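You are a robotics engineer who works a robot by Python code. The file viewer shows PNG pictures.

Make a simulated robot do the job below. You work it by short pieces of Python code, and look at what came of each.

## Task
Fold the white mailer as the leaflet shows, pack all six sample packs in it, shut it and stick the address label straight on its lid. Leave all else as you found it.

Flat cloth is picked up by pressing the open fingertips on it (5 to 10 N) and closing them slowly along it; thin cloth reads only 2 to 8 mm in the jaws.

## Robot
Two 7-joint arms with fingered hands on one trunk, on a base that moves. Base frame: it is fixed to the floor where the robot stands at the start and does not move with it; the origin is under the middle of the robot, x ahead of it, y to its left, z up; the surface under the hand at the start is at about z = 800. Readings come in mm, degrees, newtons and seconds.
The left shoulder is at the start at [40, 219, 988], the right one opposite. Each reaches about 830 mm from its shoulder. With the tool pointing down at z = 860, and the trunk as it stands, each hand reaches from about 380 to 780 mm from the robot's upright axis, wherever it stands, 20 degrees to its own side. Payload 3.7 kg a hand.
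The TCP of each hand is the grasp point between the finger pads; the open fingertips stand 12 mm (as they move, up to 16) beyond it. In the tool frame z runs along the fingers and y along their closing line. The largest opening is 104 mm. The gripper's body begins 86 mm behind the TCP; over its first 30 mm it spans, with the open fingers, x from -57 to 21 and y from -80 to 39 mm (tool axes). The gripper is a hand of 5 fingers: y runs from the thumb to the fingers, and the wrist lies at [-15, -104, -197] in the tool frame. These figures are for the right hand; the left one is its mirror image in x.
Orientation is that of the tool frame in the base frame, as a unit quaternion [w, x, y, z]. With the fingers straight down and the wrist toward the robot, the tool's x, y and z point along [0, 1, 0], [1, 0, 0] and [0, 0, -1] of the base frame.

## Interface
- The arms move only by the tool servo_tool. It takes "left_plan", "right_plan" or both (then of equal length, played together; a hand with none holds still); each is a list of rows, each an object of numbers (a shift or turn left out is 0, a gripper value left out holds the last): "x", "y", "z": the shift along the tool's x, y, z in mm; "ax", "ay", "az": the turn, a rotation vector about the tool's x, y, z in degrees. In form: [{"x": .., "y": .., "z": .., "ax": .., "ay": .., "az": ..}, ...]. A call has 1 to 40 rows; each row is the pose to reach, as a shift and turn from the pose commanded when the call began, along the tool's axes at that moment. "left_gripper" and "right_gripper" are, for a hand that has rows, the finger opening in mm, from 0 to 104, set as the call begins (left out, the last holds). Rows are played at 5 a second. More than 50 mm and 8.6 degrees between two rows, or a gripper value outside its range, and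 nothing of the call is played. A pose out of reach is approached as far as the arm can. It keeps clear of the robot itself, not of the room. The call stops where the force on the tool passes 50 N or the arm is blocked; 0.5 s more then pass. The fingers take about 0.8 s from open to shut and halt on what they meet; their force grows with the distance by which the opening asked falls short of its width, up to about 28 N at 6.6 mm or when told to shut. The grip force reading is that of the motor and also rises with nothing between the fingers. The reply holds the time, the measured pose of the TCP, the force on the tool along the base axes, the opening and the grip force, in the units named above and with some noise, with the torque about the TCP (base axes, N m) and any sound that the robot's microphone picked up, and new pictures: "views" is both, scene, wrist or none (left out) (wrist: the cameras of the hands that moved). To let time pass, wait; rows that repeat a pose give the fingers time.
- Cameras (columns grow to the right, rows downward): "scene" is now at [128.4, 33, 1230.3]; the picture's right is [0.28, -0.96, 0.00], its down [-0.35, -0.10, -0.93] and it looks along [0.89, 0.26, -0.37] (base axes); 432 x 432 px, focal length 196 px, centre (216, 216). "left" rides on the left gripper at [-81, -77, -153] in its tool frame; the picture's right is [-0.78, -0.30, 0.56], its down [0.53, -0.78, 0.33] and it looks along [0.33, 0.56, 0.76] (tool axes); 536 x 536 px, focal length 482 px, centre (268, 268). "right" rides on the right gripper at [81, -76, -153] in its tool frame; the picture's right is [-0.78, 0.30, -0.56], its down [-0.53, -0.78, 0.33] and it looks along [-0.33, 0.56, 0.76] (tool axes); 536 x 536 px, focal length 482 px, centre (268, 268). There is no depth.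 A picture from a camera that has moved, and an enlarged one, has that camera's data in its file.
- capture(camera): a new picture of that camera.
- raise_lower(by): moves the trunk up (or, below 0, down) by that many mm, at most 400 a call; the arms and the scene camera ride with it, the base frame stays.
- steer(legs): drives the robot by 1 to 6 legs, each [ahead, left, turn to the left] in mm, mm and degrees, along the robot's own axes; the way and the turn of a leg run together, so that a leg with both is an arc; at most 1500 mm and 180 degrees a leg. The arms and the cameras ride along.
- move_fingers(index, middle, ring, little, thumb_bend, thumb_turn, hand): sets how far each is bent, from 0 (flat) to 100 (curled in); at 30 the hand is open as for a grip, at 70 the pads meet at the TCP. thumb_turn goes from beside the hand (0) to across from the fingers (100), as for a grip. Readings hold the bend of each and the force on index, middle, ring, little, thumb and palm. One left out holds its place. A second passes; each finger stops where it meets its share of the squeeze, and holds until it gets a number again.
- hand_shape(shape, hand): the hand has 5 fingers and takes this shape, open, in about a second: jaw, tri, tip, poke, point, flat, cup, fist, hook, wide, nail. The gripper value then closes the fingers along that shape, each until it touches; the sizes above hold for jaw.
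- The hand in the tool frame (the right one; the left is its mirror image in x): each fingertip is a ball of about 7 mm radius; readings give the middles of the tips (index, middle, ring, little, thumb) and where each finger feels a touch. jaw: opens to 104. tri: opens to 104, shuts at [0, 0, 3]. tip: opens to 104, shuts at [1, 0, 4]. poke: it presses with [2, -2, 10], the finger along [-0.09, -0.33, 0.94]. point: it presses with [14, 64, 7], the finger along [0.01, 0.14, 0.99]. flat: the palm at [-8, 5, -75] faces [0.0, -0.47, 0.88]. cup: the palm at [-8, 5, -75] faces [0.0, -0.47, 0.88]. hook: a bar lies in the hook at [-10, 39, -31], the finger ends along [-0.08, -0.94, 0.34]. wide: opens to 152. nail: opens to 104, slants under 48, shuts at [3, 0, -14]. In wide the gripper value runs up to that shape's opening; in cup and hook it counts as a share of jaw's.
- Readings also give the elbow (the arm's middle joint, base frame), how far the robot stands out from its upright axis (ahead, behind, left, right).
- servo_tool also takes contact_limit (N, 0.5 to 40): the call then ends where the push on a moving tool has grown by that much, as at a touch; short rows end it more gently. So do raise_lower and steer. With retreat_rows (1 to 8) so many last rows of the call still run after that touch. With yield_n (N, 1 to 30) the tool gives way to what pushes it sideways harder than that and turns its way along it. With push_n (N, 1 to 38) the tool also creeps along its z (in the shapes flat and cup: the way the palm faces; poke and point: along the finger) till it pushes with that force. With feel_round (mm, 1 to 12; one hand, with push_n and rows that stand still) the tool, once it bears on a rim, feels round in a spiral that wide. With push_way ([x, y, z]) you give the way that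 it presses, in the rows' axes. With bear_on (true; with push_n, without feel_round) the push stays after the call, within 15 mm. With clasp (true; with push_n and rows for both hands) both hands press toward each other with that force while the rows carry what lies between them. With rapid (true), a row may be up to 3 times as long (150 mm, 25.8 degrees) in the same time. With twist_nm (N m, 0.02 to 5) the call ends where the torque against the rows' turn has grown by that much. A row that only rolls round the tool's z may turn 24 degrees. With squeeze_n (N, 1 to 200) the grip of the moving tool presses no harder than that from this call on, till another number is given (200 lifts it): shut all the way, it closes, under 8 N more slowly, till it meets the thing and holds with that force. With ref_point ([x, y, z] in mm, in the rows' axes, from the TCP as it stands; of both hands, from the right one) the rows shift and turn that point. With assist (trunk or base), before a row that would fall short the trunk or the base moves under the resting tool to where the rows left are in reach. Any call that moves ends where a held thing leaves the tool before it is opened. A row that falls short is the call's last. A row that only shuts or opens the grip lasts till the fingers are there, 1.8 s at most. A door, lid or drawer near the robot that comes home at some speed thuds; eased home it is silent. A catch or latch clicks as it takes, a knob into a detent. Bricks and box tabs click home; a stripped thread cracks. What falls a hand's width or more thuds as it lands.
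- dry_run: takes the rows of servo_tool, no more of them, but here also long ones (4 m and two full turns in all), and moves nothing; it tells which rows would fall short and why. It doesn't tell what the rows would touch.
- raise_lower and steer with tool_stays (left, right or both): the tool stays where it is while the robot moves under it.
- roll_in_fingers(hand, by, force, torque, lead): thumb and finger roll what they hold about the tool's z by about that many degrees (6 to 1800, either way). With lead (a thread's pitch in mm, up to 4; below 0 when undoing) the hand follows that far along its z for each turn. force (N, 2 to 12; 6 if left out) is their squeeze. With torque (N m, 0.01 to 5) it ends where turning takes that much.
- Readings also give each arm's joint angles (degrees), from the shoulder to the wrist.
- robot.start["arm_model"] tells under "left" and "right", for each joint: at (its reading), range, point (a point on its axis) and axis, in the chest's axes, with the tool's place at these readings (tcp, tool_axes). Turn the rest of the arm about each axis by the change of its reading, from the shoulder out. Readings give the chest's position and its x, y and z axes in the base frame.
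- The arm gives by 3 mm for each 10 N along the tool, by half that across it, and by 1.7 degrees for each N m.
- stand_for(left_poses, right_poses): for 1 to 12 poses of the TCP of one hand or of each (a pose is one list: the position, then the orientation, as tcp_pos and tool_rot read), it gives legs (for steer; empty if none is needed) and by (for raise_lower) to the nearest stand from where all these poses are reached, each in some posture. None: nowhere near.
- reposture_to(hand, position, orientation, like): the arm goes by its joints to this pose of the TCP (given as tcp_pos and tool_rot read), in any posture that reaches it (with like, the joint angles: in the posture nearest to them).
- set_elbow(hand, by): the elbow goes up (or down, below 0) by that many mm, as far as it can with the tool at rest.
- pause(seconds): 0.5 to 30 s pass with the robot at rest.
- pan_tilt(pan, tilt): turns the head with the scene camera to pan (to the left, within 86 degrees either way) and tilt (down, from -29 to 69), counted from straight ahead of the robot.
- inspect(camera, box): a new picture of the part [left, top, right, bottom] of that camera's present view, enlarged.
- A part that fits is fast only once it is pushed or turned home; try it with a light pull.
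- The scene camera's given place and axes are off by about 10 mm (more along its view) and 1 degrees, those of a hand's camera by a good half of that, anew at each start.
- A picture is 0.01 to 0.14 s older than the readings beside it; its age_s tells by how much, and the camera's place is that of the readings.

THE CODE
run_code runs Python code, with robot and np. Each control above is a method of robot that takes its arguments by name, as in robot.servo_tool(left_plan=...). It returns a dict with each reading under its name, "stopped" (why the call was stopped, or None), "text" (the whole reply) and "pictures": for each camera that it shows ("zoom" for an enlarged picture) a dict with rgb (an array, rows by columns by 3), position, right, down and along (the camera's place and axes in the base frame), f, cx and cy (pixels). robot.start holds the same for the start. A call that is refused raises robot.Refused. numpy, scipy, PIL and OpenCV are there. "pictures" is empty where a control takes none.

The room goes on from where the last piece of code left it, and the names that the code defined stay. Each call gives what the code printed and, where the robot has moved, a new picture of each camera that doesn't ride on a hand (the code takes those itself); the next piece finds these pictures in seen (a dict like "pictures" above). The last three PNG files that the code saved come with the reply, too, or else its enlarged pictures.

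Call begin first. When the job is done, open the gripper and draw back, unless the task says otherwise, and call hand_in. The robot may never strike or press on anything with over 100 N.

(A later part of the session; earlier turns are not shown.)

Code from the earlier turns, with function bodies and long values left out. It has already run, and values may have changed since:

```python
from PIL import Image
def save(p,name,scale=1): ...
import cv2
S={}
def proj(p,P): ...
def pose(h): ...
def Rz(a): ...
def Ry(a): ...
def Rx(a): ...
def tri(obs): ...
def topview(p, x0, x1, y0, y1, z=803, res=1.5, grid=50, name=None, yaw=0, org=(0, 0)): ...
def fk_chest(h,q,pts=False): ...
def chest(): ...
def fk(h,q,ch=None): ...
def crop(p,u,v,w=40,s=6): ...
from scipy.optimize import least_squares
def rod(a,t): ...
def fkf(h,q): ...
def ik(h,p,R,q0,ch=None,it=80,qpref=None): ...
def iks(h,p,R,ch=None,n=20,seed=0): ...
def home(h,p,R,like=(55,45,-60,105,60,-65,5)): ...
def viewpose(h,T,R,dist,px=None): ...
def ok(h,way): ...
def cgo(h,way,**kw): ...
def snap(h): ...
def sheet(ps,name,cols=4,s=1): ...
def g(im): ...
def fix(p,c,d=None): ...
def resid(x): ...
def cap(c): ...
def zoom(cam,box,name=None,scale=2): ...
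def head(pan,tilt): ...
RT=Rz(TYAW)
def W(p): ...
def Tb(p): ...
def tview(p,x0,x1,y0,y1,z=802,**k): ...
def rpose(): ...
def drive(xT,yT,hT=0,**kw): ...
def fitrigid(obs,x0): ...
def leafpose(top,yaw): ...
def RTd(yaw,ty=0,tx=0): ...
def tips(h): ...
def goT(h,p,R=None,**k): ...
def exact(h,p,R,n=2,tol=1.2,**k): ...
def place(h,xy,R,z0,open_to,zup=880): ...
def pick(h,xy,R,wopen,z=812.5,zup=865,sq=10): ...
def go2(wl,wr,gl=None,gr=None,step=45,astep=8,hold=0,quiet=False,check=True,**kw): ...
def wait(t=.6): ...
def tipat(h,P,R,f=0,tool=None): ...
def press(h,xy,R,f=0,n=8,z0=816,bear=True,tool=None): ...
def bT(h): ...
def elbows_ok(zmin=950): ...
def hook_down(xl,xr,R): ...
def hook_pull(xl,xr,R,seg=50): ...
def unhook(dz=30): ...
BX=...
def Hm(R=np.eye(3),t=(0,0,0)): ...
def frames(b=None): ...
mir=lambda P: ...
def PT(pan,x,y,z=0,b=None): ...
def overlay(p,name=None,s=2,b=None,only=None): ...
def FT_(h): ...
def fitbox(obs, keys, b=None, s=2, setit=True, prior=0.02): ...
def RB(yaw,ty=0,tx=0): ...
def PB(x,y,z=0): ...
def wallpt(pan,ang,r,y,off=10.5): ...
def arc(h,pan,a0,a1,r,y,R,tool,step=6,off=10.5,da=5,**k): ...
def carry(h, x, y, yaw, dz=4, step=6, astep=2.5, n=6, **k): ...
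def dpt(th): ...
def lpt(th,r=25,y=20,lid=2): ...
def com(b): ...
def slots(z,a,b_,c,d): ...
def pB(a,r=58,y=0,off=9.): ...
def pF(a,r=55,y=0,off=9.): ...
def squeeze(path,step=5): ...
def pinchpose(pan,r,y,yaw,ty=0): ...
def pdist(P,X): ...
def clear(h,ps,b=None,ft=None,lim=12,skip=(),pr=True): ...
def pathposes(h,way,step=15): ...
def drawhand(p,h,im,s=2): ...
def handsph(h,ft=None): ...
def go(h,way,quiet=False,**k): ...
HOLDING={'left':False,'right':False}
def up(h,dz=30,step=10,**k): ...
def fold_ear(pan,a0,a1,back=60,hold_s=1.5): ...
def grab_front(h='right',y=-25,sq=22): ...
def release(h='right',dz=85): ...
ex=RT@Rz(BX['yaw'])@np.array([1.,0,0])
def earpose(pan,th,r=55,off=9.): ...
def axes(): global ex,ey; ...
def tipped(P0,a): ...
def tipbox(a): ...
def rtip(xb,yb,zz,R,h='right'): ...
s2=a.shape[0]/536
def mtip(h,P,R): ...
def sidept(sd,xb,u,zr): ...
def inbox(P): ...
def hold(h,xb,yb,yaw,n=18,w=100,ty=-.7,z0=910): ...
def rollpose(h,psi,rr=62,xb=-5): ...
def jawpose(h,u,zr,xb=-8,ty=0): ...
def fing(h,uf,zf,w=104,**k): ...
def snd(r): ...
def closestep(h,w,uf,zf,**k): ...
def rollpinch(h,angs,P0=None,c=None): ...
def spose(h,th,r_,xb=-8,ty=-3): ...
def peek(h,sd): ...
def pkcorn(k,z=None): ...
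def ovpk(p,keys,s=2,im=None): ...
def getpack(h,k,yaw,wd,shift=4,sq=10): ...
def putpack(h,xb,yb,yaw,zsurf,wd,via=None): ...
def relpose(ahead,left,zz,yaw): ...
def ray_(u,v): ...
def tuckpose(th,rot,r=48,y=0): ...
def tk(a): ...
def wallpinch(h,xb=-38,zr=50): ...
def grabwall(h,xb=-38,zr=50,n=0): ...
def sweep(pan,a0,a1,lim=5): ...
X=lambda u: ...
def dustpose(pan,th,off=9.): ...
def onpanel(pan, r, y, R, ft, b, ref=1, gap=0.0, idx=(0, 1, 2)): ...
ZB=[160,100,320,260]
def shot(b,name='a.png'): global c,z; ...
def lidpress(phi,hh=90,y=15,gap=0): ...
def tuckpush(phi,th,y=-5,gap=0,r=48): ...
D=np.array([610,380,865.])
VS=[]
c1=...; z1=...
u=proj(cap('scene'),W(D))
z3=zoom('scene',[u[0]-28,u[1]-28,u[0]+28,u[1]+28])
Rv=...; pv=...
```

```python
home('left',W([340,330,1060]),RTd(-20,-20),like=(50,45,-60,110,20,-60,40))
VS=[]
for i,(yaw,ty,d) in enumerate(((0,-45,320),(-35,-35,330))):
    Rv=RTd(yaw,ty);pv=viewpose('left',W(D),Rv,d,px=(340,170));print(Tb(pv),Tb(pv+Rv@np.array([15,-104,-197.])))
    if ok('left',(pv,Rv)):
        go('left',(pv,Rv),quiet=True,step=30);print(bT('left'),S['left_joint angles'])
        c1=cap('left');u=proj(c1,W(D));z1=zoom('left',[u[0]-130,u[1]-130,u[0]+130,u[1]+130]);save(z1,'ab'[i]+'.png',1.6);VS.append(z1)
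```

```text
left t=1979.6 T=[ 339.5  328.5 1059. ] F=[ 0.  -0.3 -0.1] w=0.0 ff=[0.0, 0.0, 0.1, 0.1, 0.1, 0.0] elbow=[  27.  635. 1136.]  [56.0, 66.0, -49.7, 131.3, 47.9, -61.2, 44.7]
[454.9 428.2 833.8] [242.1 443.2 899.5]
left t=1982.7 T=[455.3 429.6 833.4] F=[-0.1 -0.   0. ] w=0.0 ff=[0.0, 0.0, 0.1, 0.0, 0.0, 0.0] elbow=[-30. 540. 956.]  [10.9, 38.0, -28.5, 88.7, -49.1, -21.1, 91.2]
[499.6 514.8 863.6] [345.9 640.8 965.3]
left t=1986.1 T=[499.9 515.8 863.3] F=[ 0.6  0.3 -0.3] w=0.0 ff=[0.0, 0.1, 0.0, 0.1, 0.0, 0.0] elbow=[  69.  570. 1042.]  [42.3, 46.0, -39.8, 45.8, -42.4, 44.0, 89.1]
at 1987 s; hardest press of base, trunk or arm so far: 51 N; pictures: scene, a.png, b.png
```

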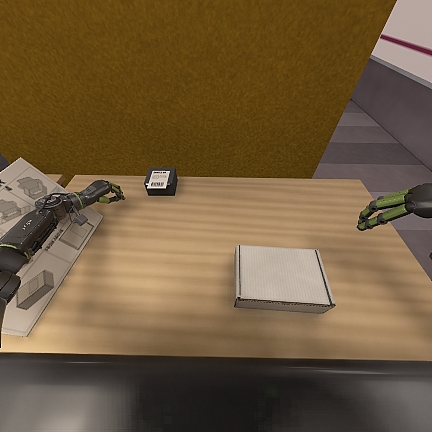

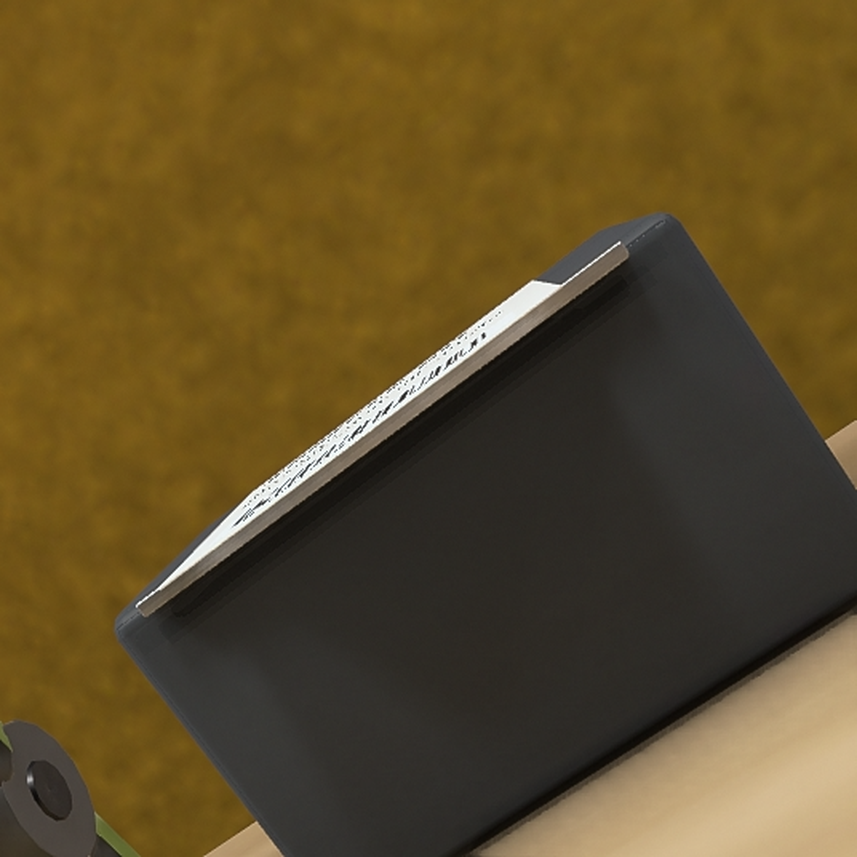

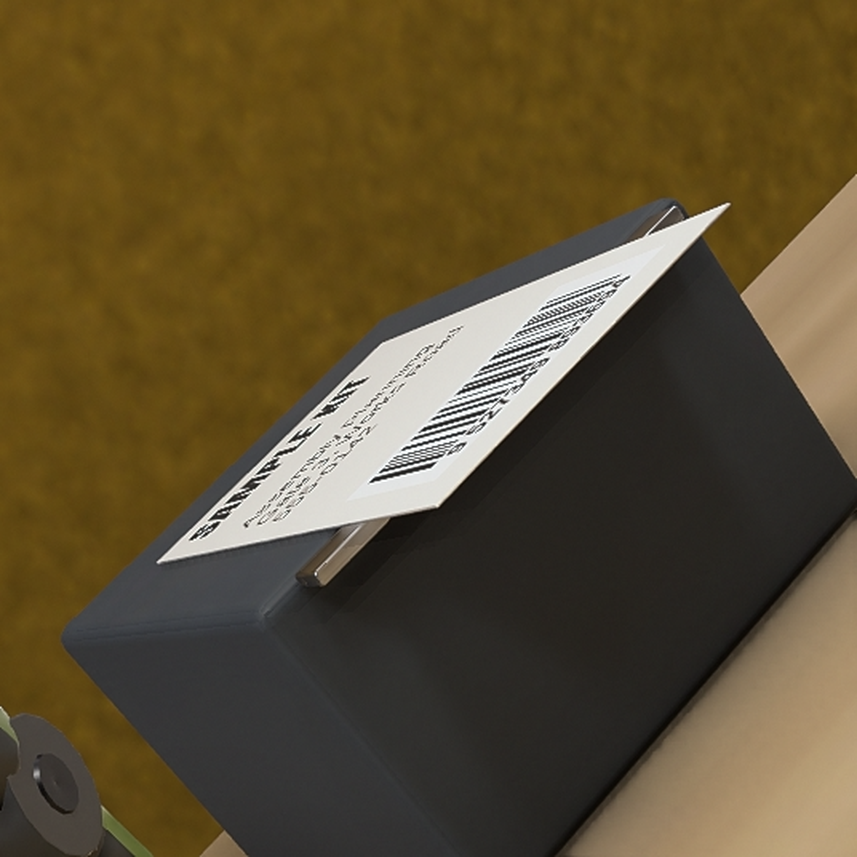

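```python
cgo('left',(W([420,400,930]),RTd(-10,-40)),step=25,quiet=True)
zb=VS[1]
LP={}
for k,a_,b_ in(('FL',(231,575),(439,507)),('FR',(523,575),(731,204)),('BL',(317,307),(158,562)),('BR',(584,308),(383,342)),('barL',(210,505),(298,575)),('barR',(582,505),(674,207)),('boxFL',(187,497),(265,618)),('boxBL',(270,259),(63,638))):
    t_=tri([(z3,a_[0]/2,a_[1]/2),(zb,b_[0]/1.6,b_[1]/1.6)]);LP[k]=Tb(t_[0]);print(k,LP[k].round(1),t_[1])
print(np.linalg.norm(LP['FL']-LP['FR']),np.linalg.norm(LP['FL']-LP['BL']),np.linalg.norm(LP['FR']-LP['BR']))
d=LP['BL']-LP['FL']+LP['BR']-LP['FR'];print(np.degrees(np.arctan2(d[1],d[0])))
head(55,35);z=zoom('scene',[110,100,330,320]);save(z,'a.png',2)
```

```text
FL [545.5 421.9 873.2] [1.3, 2.8]
FR [547.9 345.6 873. ] [0.7, 1.6]
BL [658.9 424.9 874.3] [0.3, 0.6]
BR [661.  348.7 874.2] [0.2, 0.1]
barL [574.1 434.9 873. ] [0.1, 0.4]
barR [574.8 334.2 873. ] [2.6, 4.9]
boxFL [579.2 442.7 870.8] [1.1, 2.2]
boxBL [685.2 445.5 871.6] [0.2, 0.1]
76.30344841740715 113.44287049689757 113.13215529164759
1.564503721325638
at 1994 s; hardest press of base, trunk or arm so far: 51 N; pictures: scene, a.png
```

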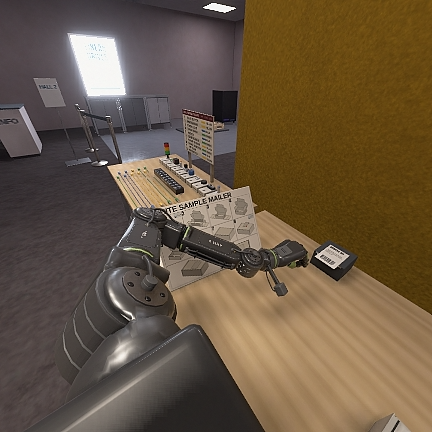

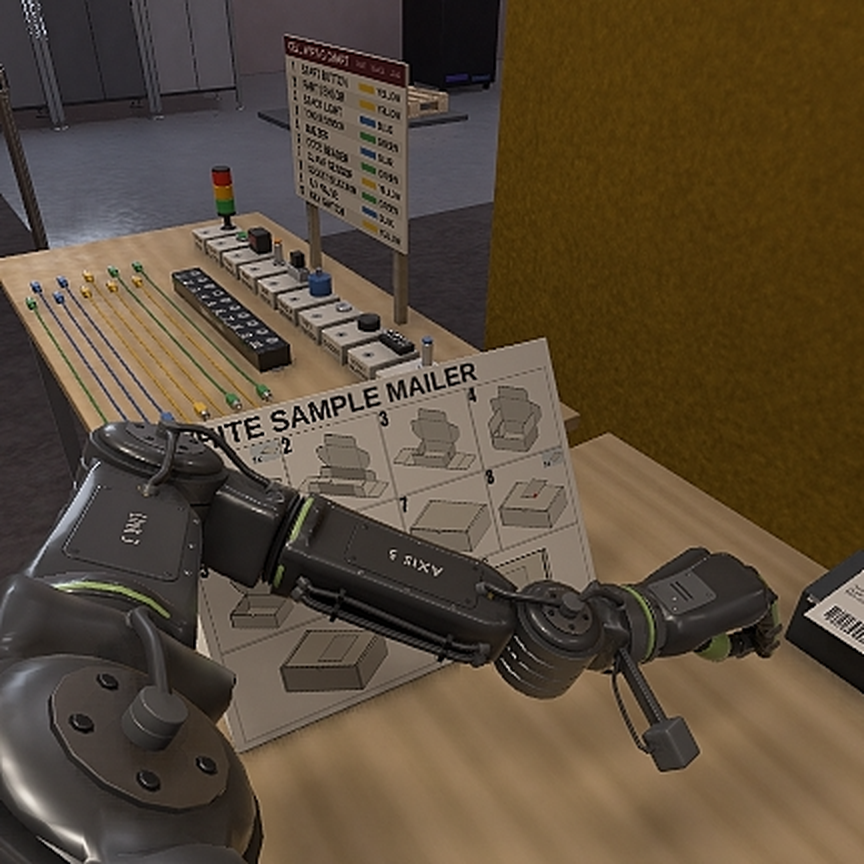

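```python
head(20,42)
LYAW=1.6;Rl=RTd(LYAW,-62);ul=Rz(LYAW)@np.array([1.,0,0]);vl=Rz(LYAW)@np.array([0,1.,0])
Lf=(LP['FL']+LP['FR'])/2;Lf[2]=873.6
Pg=Lf+11*ul-4*vl+[0,0,1.5]
pre=W(Pg-45*ul)
way=[(W(Pg-110*ul+[0,0,25]),Rl),(pre,Rl)]
clear('left',pathposes('left',way+[(W(Pg),Rl)]),lim=40);print(ok('left',way+[(W(Pg),Rl)]))
cgo('left',way,grip=20,step=15,astep=4,contact_limit=5);exact('left',pre,Rl)
print(tips('left'),S['left_joint angles'],bT('left'))
def ovl(p,pts,s,im=None,col=(255,0,0)):
    im=np.array(Image.fromarray(p['rgb']).resize((int(p['rgb'].shape[1]*s),int(p['rgb'].shape[0]*s)),Image.LANCZOS)) if im is None else im
    uv=np.array([proj(p,W(x))*s-.5 for x in pts]);cv2.polylines(im,[(uv*8).astype(np.int32)],True,col,1,cv2.LINE_AA,3);return im
LQ=[LP[k] for k in('FL','FR','BR','BL')]
u=proj(cap('scene'),W(Lf));z=zoom('scene',[u[0]-40,u[1]-35,u[0]+40,u[1]+45]);c=cap('left');sheet([ovl(z,LQ,1.7),ovl(c,LQ,s2)],'a.png')
```

```text
left clear: {'wrist-table': (26, 10)}
True
left t=2003.9 T=[512.1 375.  874.2] F=[ 0.1 -0.2  0.4] w=20.0 ff=[0.0, 0.1, 0.0, 0.0, 0.1, 0.0] elbow=[  71.  535. 1004.] 
[[525.5 375.2 889.1]
 [524.8 392.  889.5]
 [521.1 408.5 891.3]
 [511.3 423.  900.6]
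 [508.1 380.8 859.1]] [38.2, 38.9, -70.5, 76.0, -71.0, -50.3, 130.8] left t=2005.6 T=[513.4 381.1 876.7] F=[0.2 0.3 0.4] w=20.0 ff=[0.1, 0.0, 0.0, 0.0, 0.1, 0.0] elbow=[  70.  536. 1008.]
at 2007 s; hardest press of base, trunk or arm so far: 51 N; pictures: scene, a.png
```

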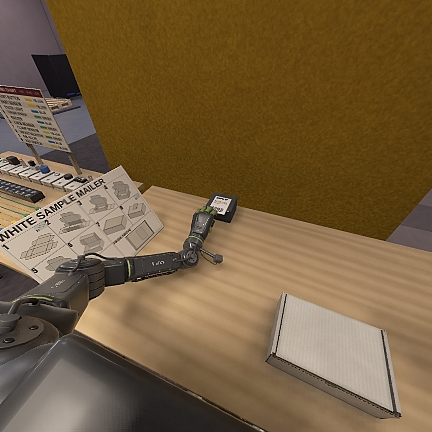

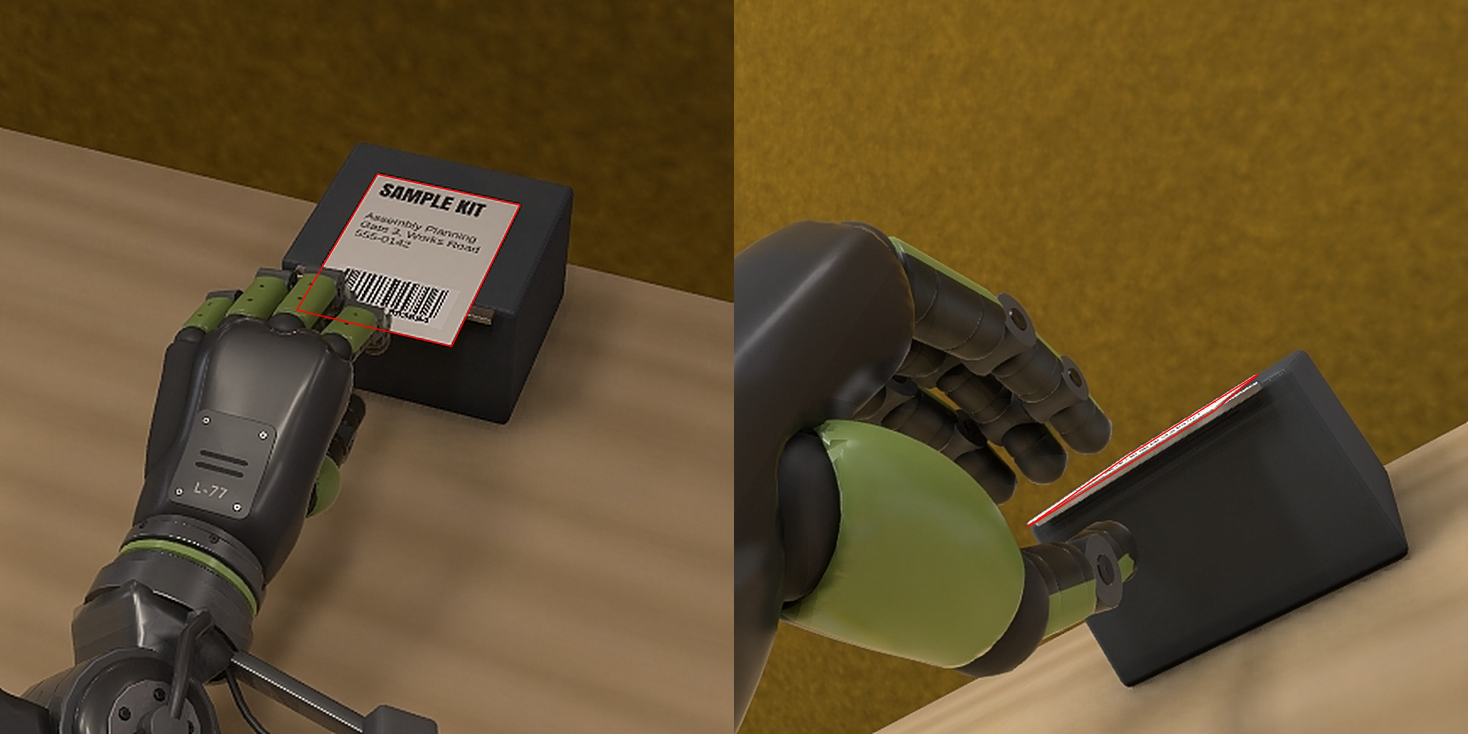

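```python
Rl=RTd(LYAW,-65);Pg=Lf+13*ul-4*vl+[0,0,1.6]
go('left',(W(Pg-30*ul),Rl),step=5,astep=2,quiet=True,contact_limit=4);exact('left',W(Pg-30*ul),Rl)
r=go('left',(W(Pg),Rl),step=4,contact_limit=3);assert not r['stopped']
exact('left',W(Pg),Rl,tol=.8);print(tips('left'))
c0=cap('left')
r=go('left',(W(Pg),Rl),grip=0,hold=10,squeeze_n=10);print(tips('left'),snd(r))
u=proj(cap('scene'),W(Lf));z=zoom('scene',[u[0]-40,u[1]-35,u[0]+40,u[1]+45]);c=cap('left');sheet([ovl(z,LQ,1.7),ovl(c,LQ,s2)],'a.png');save(c0,'b.png')
```

```text
left t=2015.1 T=[561.4 382.  875.4] F=[-0.8 -0.6 -0.2] w=20.0 ff=[0.0, 0.1, 0.0, 0.1, 0.1, 0.0] elbow=[ 103.  499. 1004.] 
[[572.8 372.4 888.3]
 [572.1 389.2 888.6]
 [568.4 405.7 890.2]
 [558.1 420.2 898.9]
 [557.1 378.  857.4]]
left t=2019.6 T=[561.  381.2 876.2] F=[ 1.7 -0.1  2.4] w=0.2 ff=[5.2, 4.8, 2.3, 0.0, 9.7, 0.1] elbow=[ 101.  503. 1006.] 
[[566.7 376.  880.1]
 [567.5 392.8 880.7]
 [562.9 409.5 880. ]
 [550.7 422.9 884.2]
 [560.4 380.8 869.5]] []
at 2021 s; hardest press of base, trunk or arm so far: 51 N; pictures: scene, a.png, b.png
```

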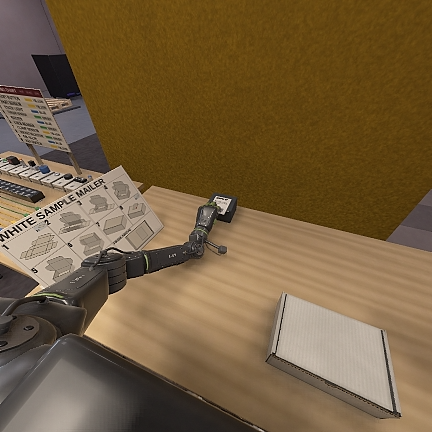

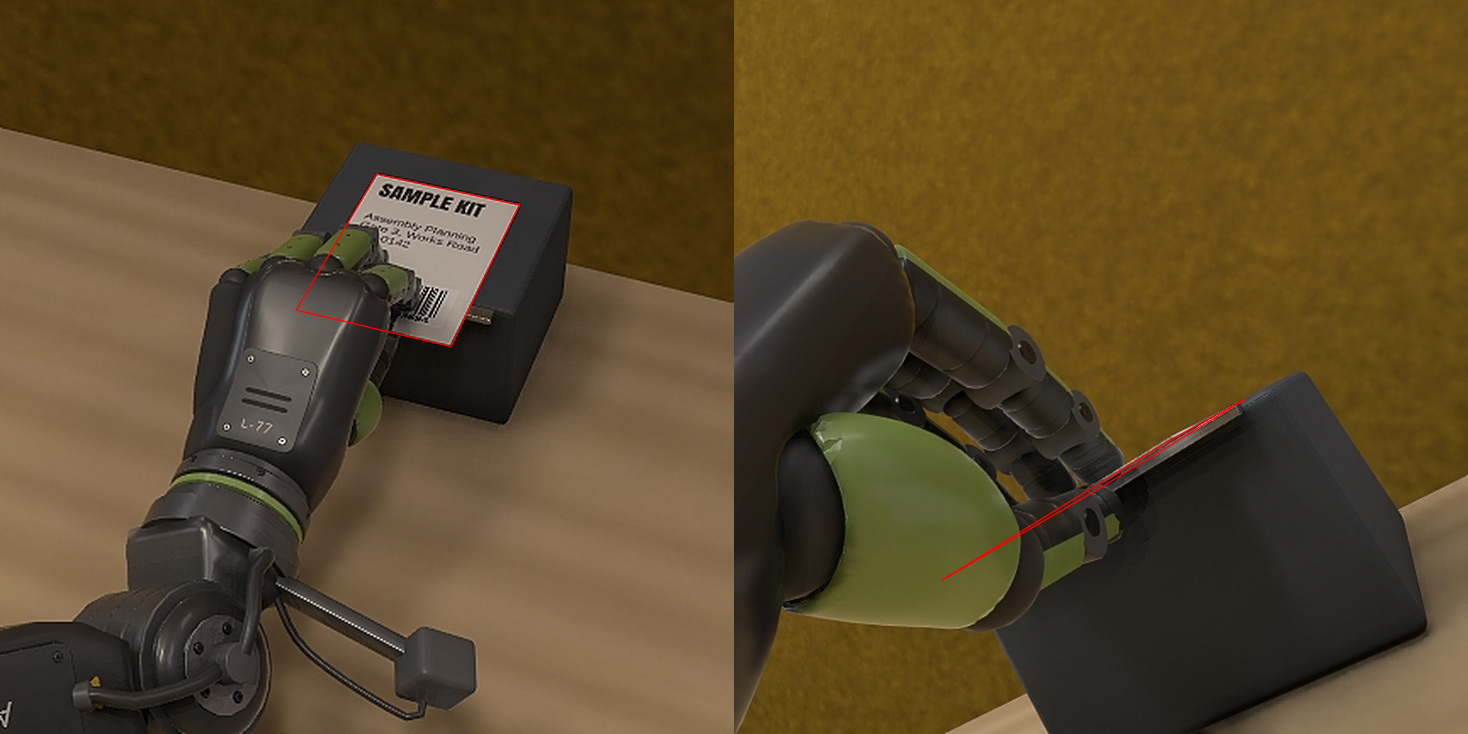

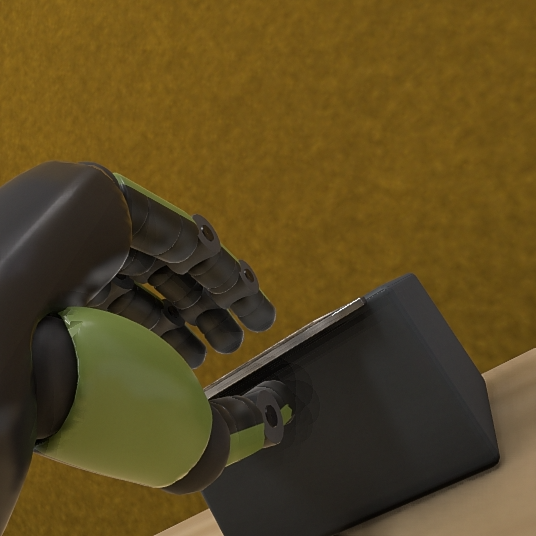

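```python
HOLDING['left']=True
def lshot(name='a.png',pts=None):
    global z,c
    u=proj(cap('scene'),pose('left')[0]+RT@ul*30);z=zoom('scene',[u[0]-45,u[1]-40,u[0]+45,u[1]+50]);c=cap('left');sheet([ovl(z,pts or LQ,1.7),ovl(c,pts or LQ,s2)],name)
for dz in(3,6,10):
    r=go('left',(W(Pg+[0,0,dz]-ul*dz*.2),Rl),step=1,contact_limit=6,hold=1);print(snd(r))
    if r['stopped']: break
lshot()
```

```text
left t=2024.2 T=[558.  380.6 878.6] F=[ 1.2 -0.2  3.1] w=0.2 ff=[6.2, 3.3, 2.2, 0.0, 8.6, 0.0] elbow=[ 102.  504. 1006.] 
[]
left t=2025.4 T=[559.2 379.  879.3] F=[-0.7  0.   1.5] w=0.2 ff=[5.4, 3.1, 1.9, 0.0, 8.8, 0.1] elbow=[ 100.  503. 1005.] 
[]
left t=2027.8 T=[556.6 378.4 886.7] F=[0.2 0.5 0.9] w=0.2 ff=[4.9, 2.1, 1.1, 0.1, 7.5, 0.0] elbow=[  99.  505. 1009.] 
[]
at 2029 s; hardest press of base, trunk or arm so far: 51 N; pictures: scene, a.png
```

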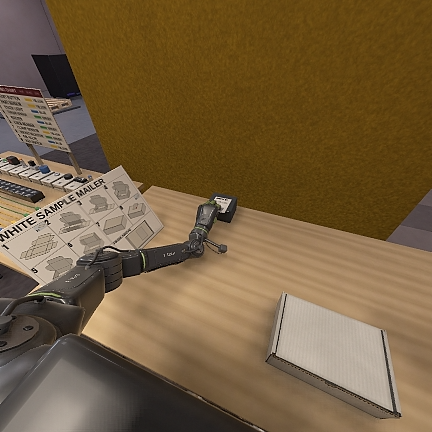

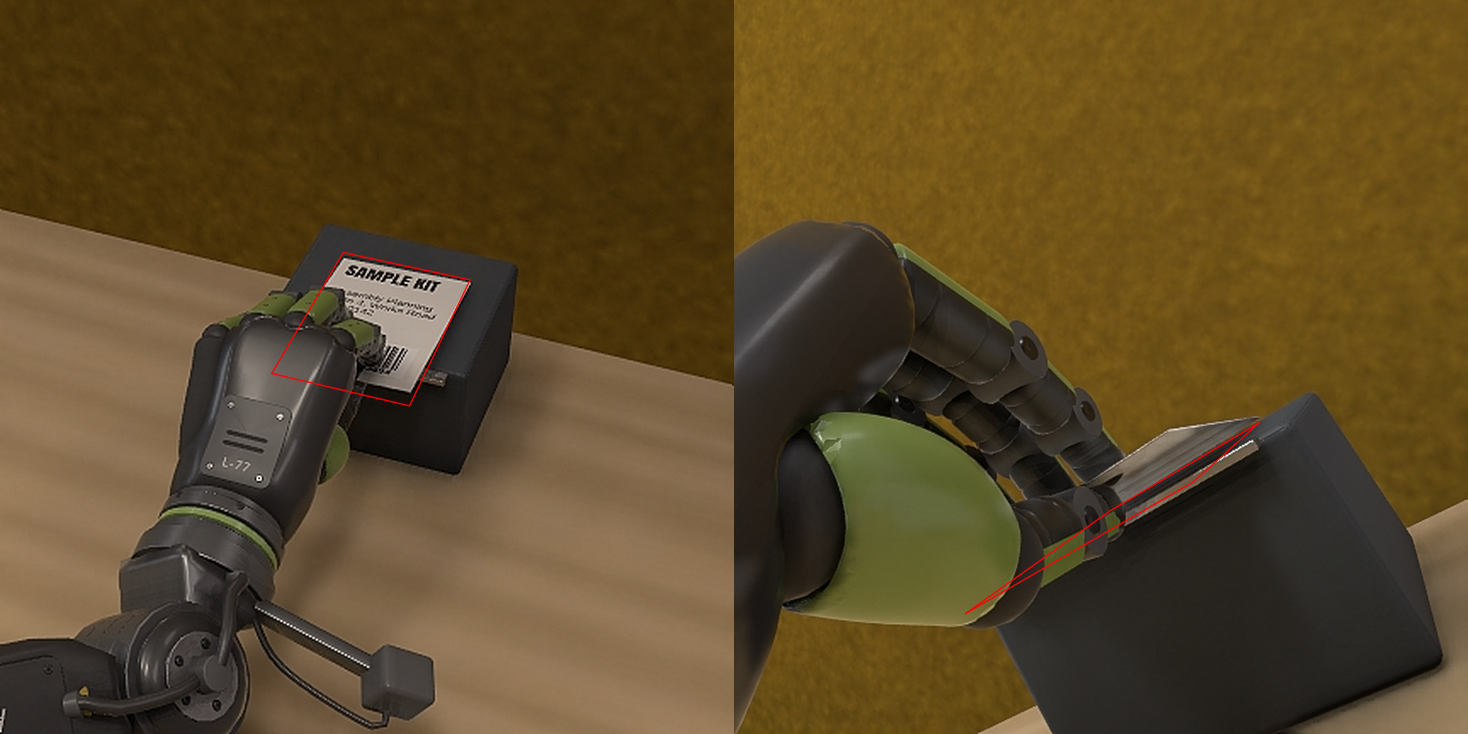

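```python
for dz in(25,45,75):
    r=go('left',(W(Pg+[0,0,dz]-ul*dz*.15),Rl),step=3,contact_limit=5,hold=1)
    if r['stopped']: break
lshot()
```

```text
left t=2032.7 T=[556.9 382.4 900.5] F=[-0.4  0.3  0.2] w=0.2 ff=[5.2, 1.4, 0.9, 0.0, 7.4, 0.0] elbow=[  97.  519. 1016.] 
left t=2034.9 T=[552.9 380.2 920.2] F=[-0.2  0.7  0.4] w=0.2 ff=[5.9, 1.0, 1.0, 0.1, 7.9, 0.1] elbow=[  94.  527. 1018.] 
left t=2037.7 T=[547.9 378.  951.6] F=[-1.1 -0.   0.2] w=0.2 ff=[6.0, 1.0, 0.8, 0.1, 7.9, 0.1] elbow=[  89.  544. 1028.]
at 2039 s; hardest press of base, trunk or arm so far: 51 N; pictures: scene, a.png
```

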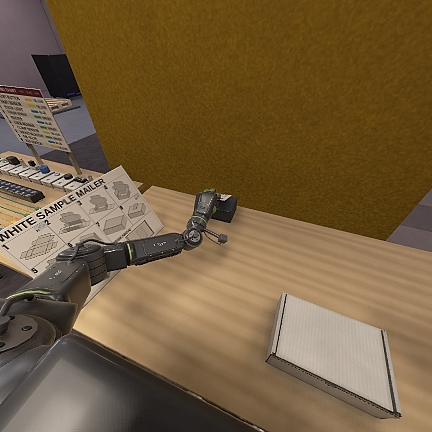

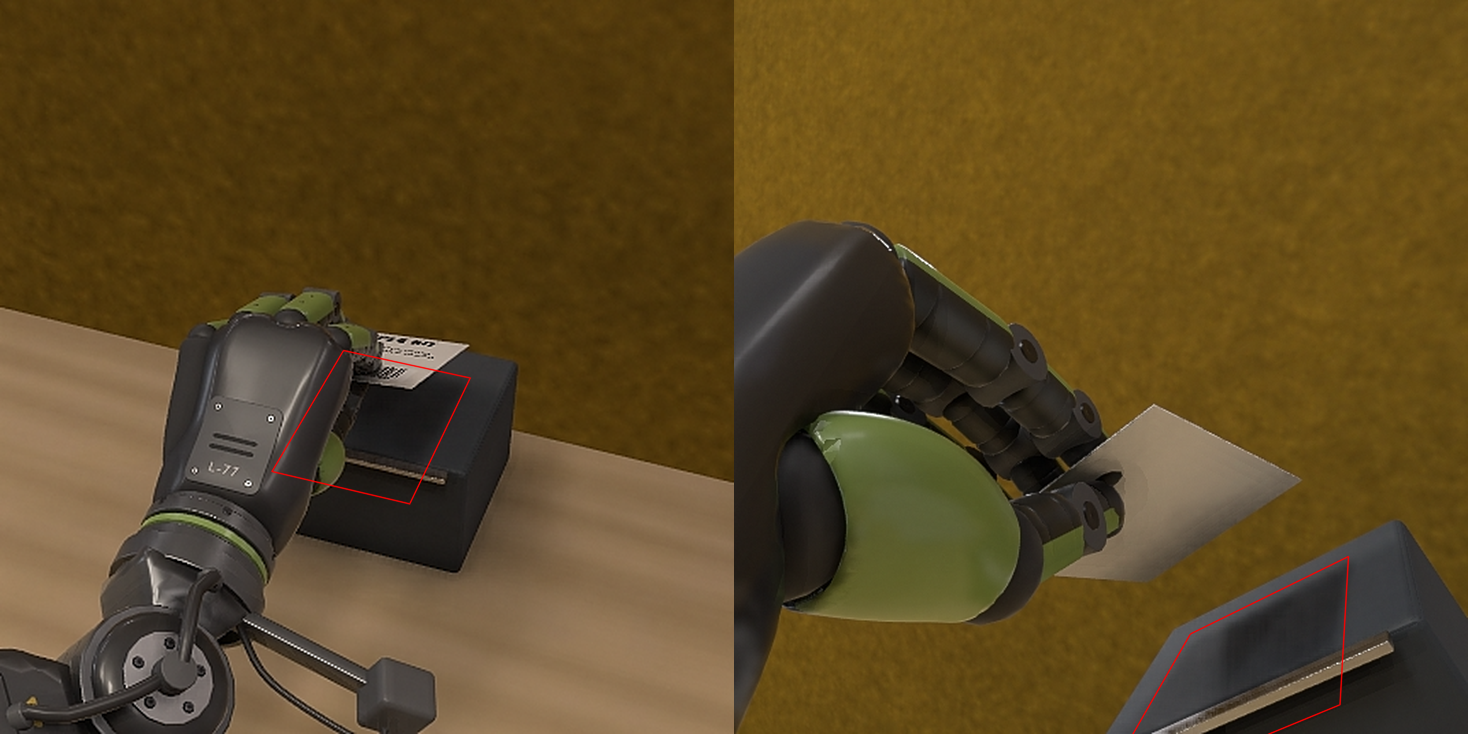

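```python
def inhand(p,R,pts): return [R.T@(W(x)-p) for x in pts]
LWD,LLN=76.2,113.4
LCOR={'FL':(0,LWD/2),'FR':(0,-LWD/2),'BR':(LLN,-LWD/2),'BL':(LLN,LWD/2)}
def lpts(x): 
    Rm=Rz(x[3])@Ry(x[4])@Rx(x[5]);return {k:np.array(x[:3])+Rm@np.array([a,b,0]) for k,(a,b) in LCOR.items()}
def fitlabel(obs,x0,extra=None):
    def f(x):
        P=lpts(x);r=[]
        for p,k,u,v,sc in obs:
            Xw=W(P[k]);d=(Xw-p['position'])@p['along'];r+=list((proj(p,Xw)-np.array([u,v])/sc)*d/p['f'])
        return np.r_[r,(x-x0)*.01]
    so=least_squares(f,np.array(x0,float));print('label',so.x.round(1),'res',np.linalg.norm(so.fun[:-6].reshape(-1,2),axis=1).round(1));return so.x
tcp=Tb(pose('left')[0])
xl=fitlabel([(c,'FR',X(1155),404,s2),(c,'BR',X(1301),479,s2),(c,'BL',X(1148),582,s2),(z,'FR',412,390,1.7),(z,'BR',470,345,1.7)],[tcp[0]-12,tcp[1]+4,tcp[2]+5,1.6,25,0])
LH=dict(zip(LCOR,inhand(*pose('left'),lpts(xl).values())));print({k:v.round(1) for k,v in LH.items()})
cgo('left',(W([400,300,1000]),RTd(-10,-60)),step=20,astep=4,quiet=True)
head(62,48)
z=zoom('scene',[130,110,300,280]);save(z,'a.png',2)
```

```text
label [535.7 380.9 952.3   0.7  23.   -5.1] res [1.  0.3 0.5 0.9 1. ]
{'FL': array([ 41.2,  -7.7, -10.5]), 'FR': array([-34.7,  -1.3, -12.1]), 'BR': array([-36.7,   3. , 101.2]), 'BL': array([ 39.2,  -3.4, 102.8])}
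at 2046 s; hardest press of base, trunk or arm so far: 51 N; pictures: scene, a.png
```

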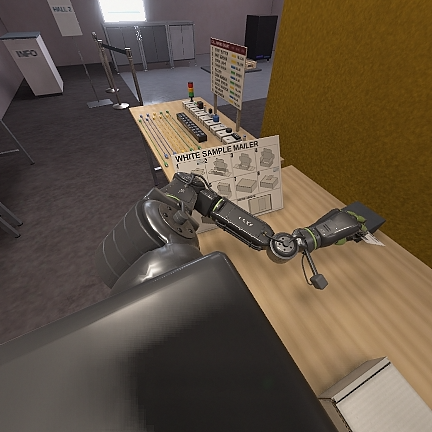

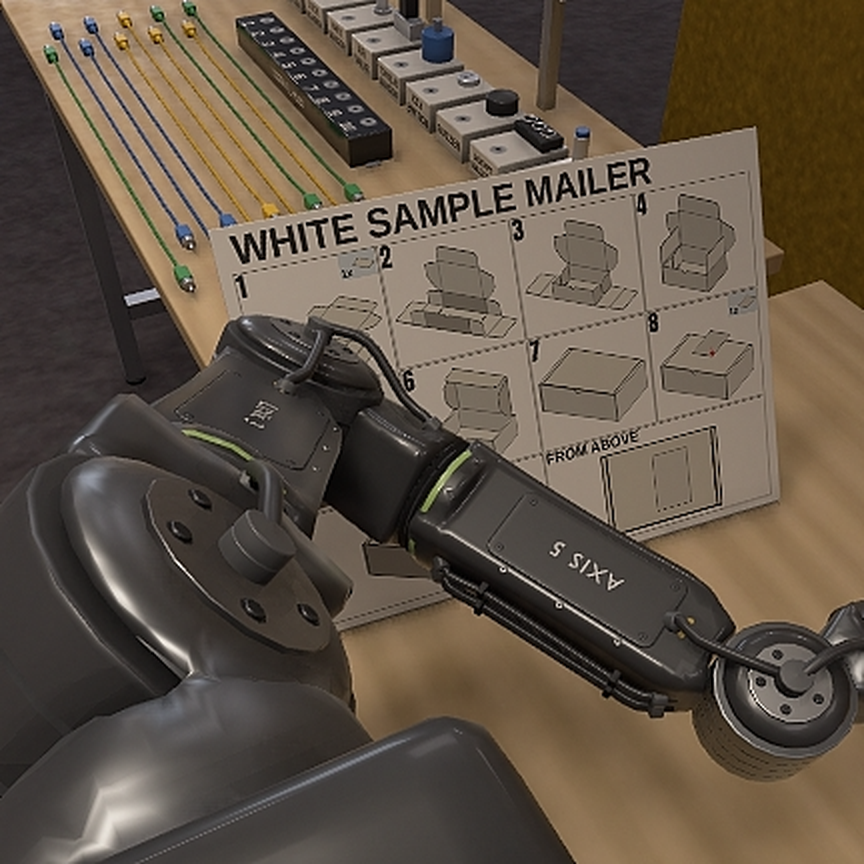

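```python
za=zoom('scene',[242,188,278,224]);save(za,'a.png',2)
zb_=zoom('scene',[252,164,284,196]);save(zb_,'b.png',2)
```

```text
at 2049 s; hardest press of base, trunk or arm so far: 51 N; pictures: a.png, b.png
```

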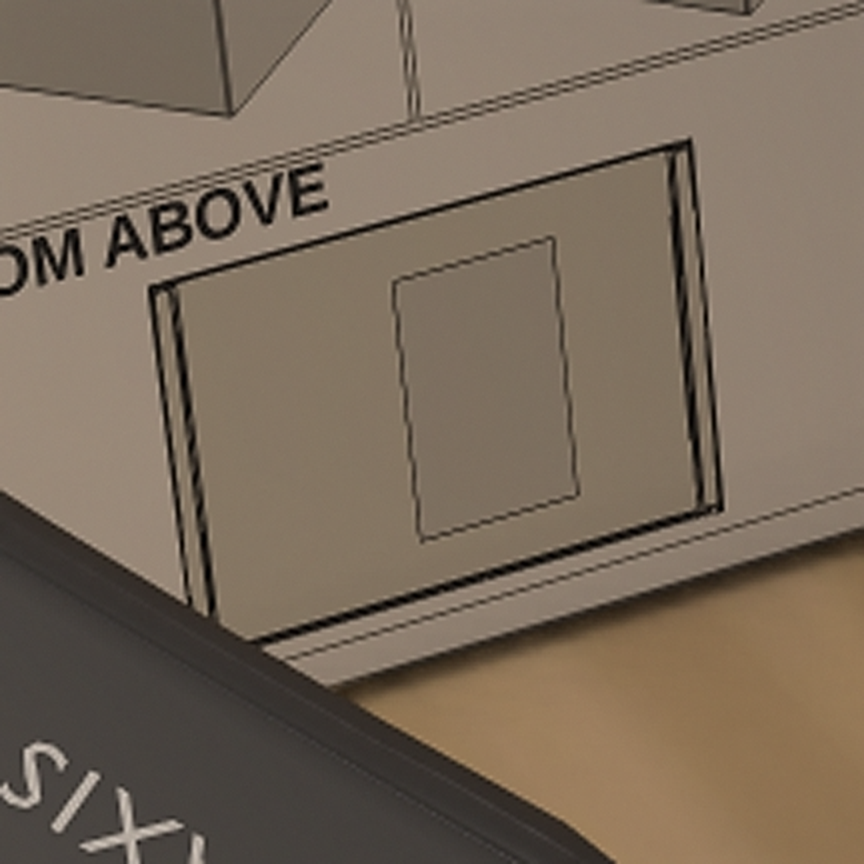

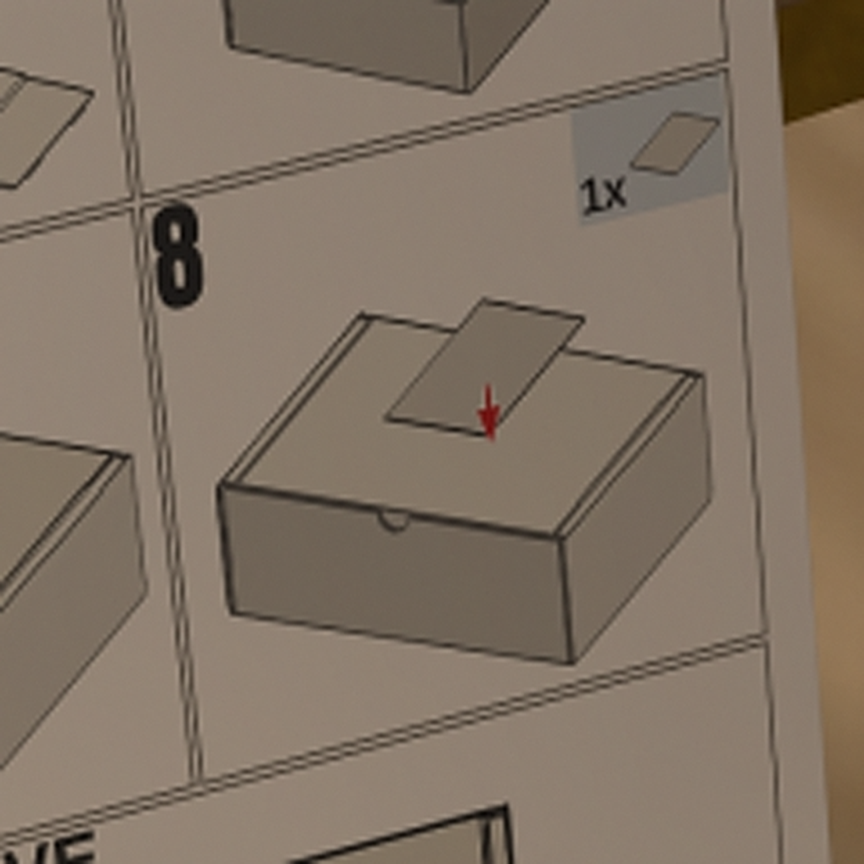

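```python
Hh=cv2.getPerspectiveTransform(np.float32([(151,289),(691,140),(721,510),(198.3,661.4)]),np.float32([(85,127),(85,-127),(-85,-127),(-85,127)]))
q=cv2.perspectiveTransform(np.float32([[(394,282),(553,237),(579,494),(422,542)]]),Hh)[0];print(q.round(1),q.mean(0))
head(0,52)
print(bT('right'))
cgo('left',(W([470,270,1000]),RTd(-10,-60)),step=20,astep=4,quiet=True)
drive(-345,-130)
print(bT('left'),bT('right'))
z=zoom('scene',[130,130,270,270]);overlay(z,'a.png',only=('lid','F','tL','tR'))
```

```text
[[ 59.   16.8]
 [ 59.3 -58.6]
 [-58.8 -59.6]
 [-60.1  16.7]] [ -0.1 -21.2]
right t=2052.9 T=[ 163.  -203.6 1104.4] F=[-0.1 -0.3  0. ] w=97.4 ff=[0.1, 0.1, 0.0, 0.0, 0.0, 0.0] elbow=[-142. -400. 1205.] 
robot T [-344.6 -122.8] -0.1 None [626.0, 314.0, 499.0, 599.0]
left t=2057.9 T=[ 262.3    9.  1000. ] F=[ 0.1 -0.5 -0.5] w=0.2 ff=[5.7, 0.6, 0.9, 0.0, 7.4, 0.0] elbow=[-125.  303. 1043.]  right t=2057.9 T=[ -48.1 -463.1 1103.6] F=[-0.3  0.1  0.3] w=97.4 ff=[0.0, 0.0, 0.1, 0.0, 0.1, 0.1] elbow=[-355. -659. 1202.]
at 2059 s; hardest press of base, trunk or arm so far: 51 N; pictures: scene, a.png
```

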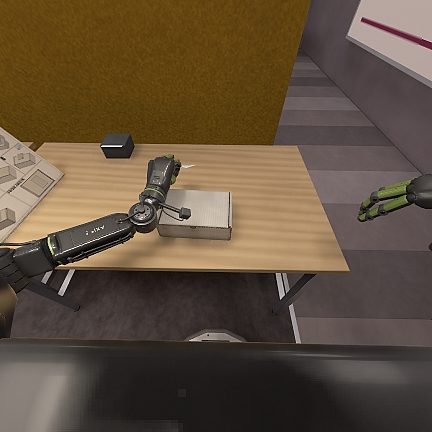

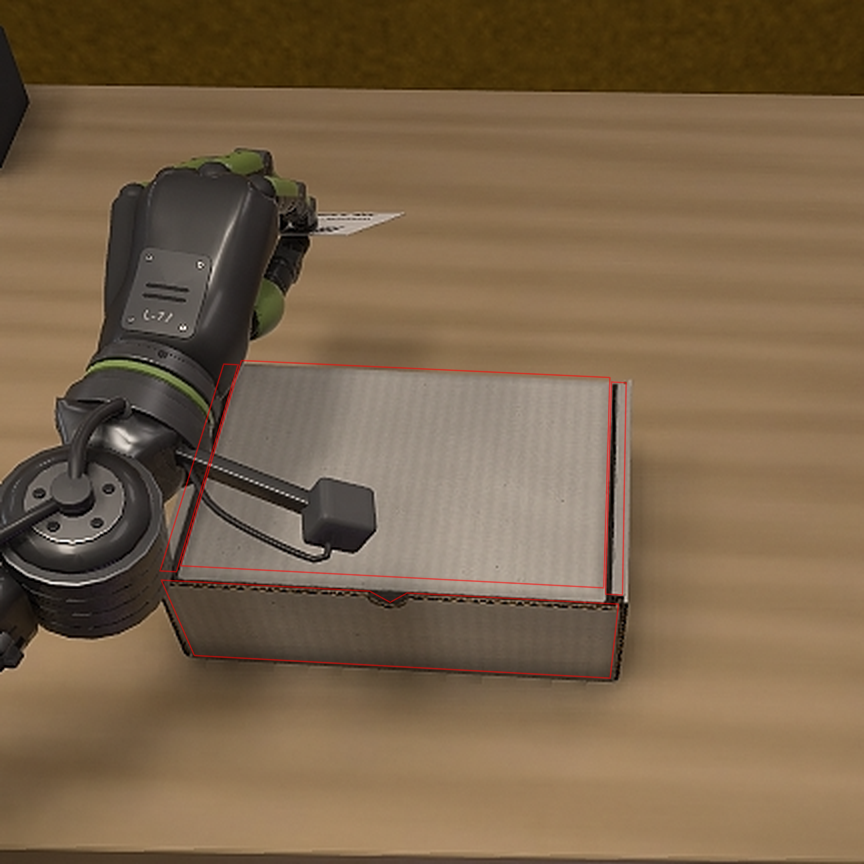

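```python
ZL=883.
def labelframe(LH):
    o=(LH['FL']+LH['FR'])/2;u=(LH['BL']+LH['BR'])/2-o;u/=np.linalg.norm(u);v=LH['FL']-LH['FR']+LH['BL']-LH['BR'];v-=u*(u@v);v/=np.linalg.norm(v)
    return o,np.c_[u,v,np.cross(u,v)]
def labelpose(pitch,dz,dx=0,dy=0,dyaw=0):
    o,Rlh=labelframe(LH);Rl_=RT@Rz(BX['yaw']+dyaw)@Ry(pitch)
    far=PB(LLN/2+dx,-20+dy,0);far[2]=ZL+dz;near=W(far)-Rl_[:,0]*LLN
    R=Rl_@Rlh.T;return (near-R@o,R)
ph=labelpose(19,15);print(Tb(ph[0]),ph[1][:,2])
way=[(ph[0]+[0,0,50],ph[1]),ph]
clear('left',pathposes('left',way)+[labelpose(19,0)],lim=25);print(ok('left',way+[labelpose(19,0),(labelpose(19,0)[0]-60*ex,ph[1])]))
cgo('left',way,step=12,astep=3,contact_limit=4);exact('left',*ph)
Rr=RB(68,0);Pr=PB(45,-150,150)
wayr=[(W([120,-330,1030]),Rr),(W(Pr),Rr)]
print(ok('right',wayr+[(W(PB(42,-20,95)),Rr)]))
cgo('right',wayr,grip=0,quiet=True,hold=3)
def lab3(name='a.png'):
    global z,c,cr
    p,R=pose('left');Q=[Tb(p+R@LH[k]) for k in LCOR];Tg=[np.r_[PB(a-LLN/2,b-20,0)[:2],ZL] for a,b in LCOR.values()]
    z=zoom('scene',ZB);c=cap('left');cr=cap('right');out=[]
    for pic,s in((z,2),(c,1.6),(cr,1.6)):
        im=overlay(pic,s=s,only=('lid',));im=ovl(pic,Q,s,im,(0,255,0));out.append(ovl(pic,Tg,s,im,(0,128,255)))
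    for im,n in zip(out,'abc'): save(im,n+'.png')
ZB=[145,165,245,265];lab3()
```

```text
[156.2 -70.7 934.8] [ 0.9 -0.1 -0.4]
left clear: {'th-lid': (14, 13), 'th-F': (15, 13), 'th-tuck': (15, 13), 'thtip-lid': (21, 13)}
True
left t=2069.0 T=[156.1 -70.  935. ] F=[-0.  -0.6  0.2] w=0.2 ff=[5.4, 0.7, 1.1, 0.0, 7.2, 0.1] elbow=[-154.  237.  962.] 
True
at 2074 s; hardest press of base, trunk or arm so far: 51 N; pictures: scene, a.png, b.png, c.png
```

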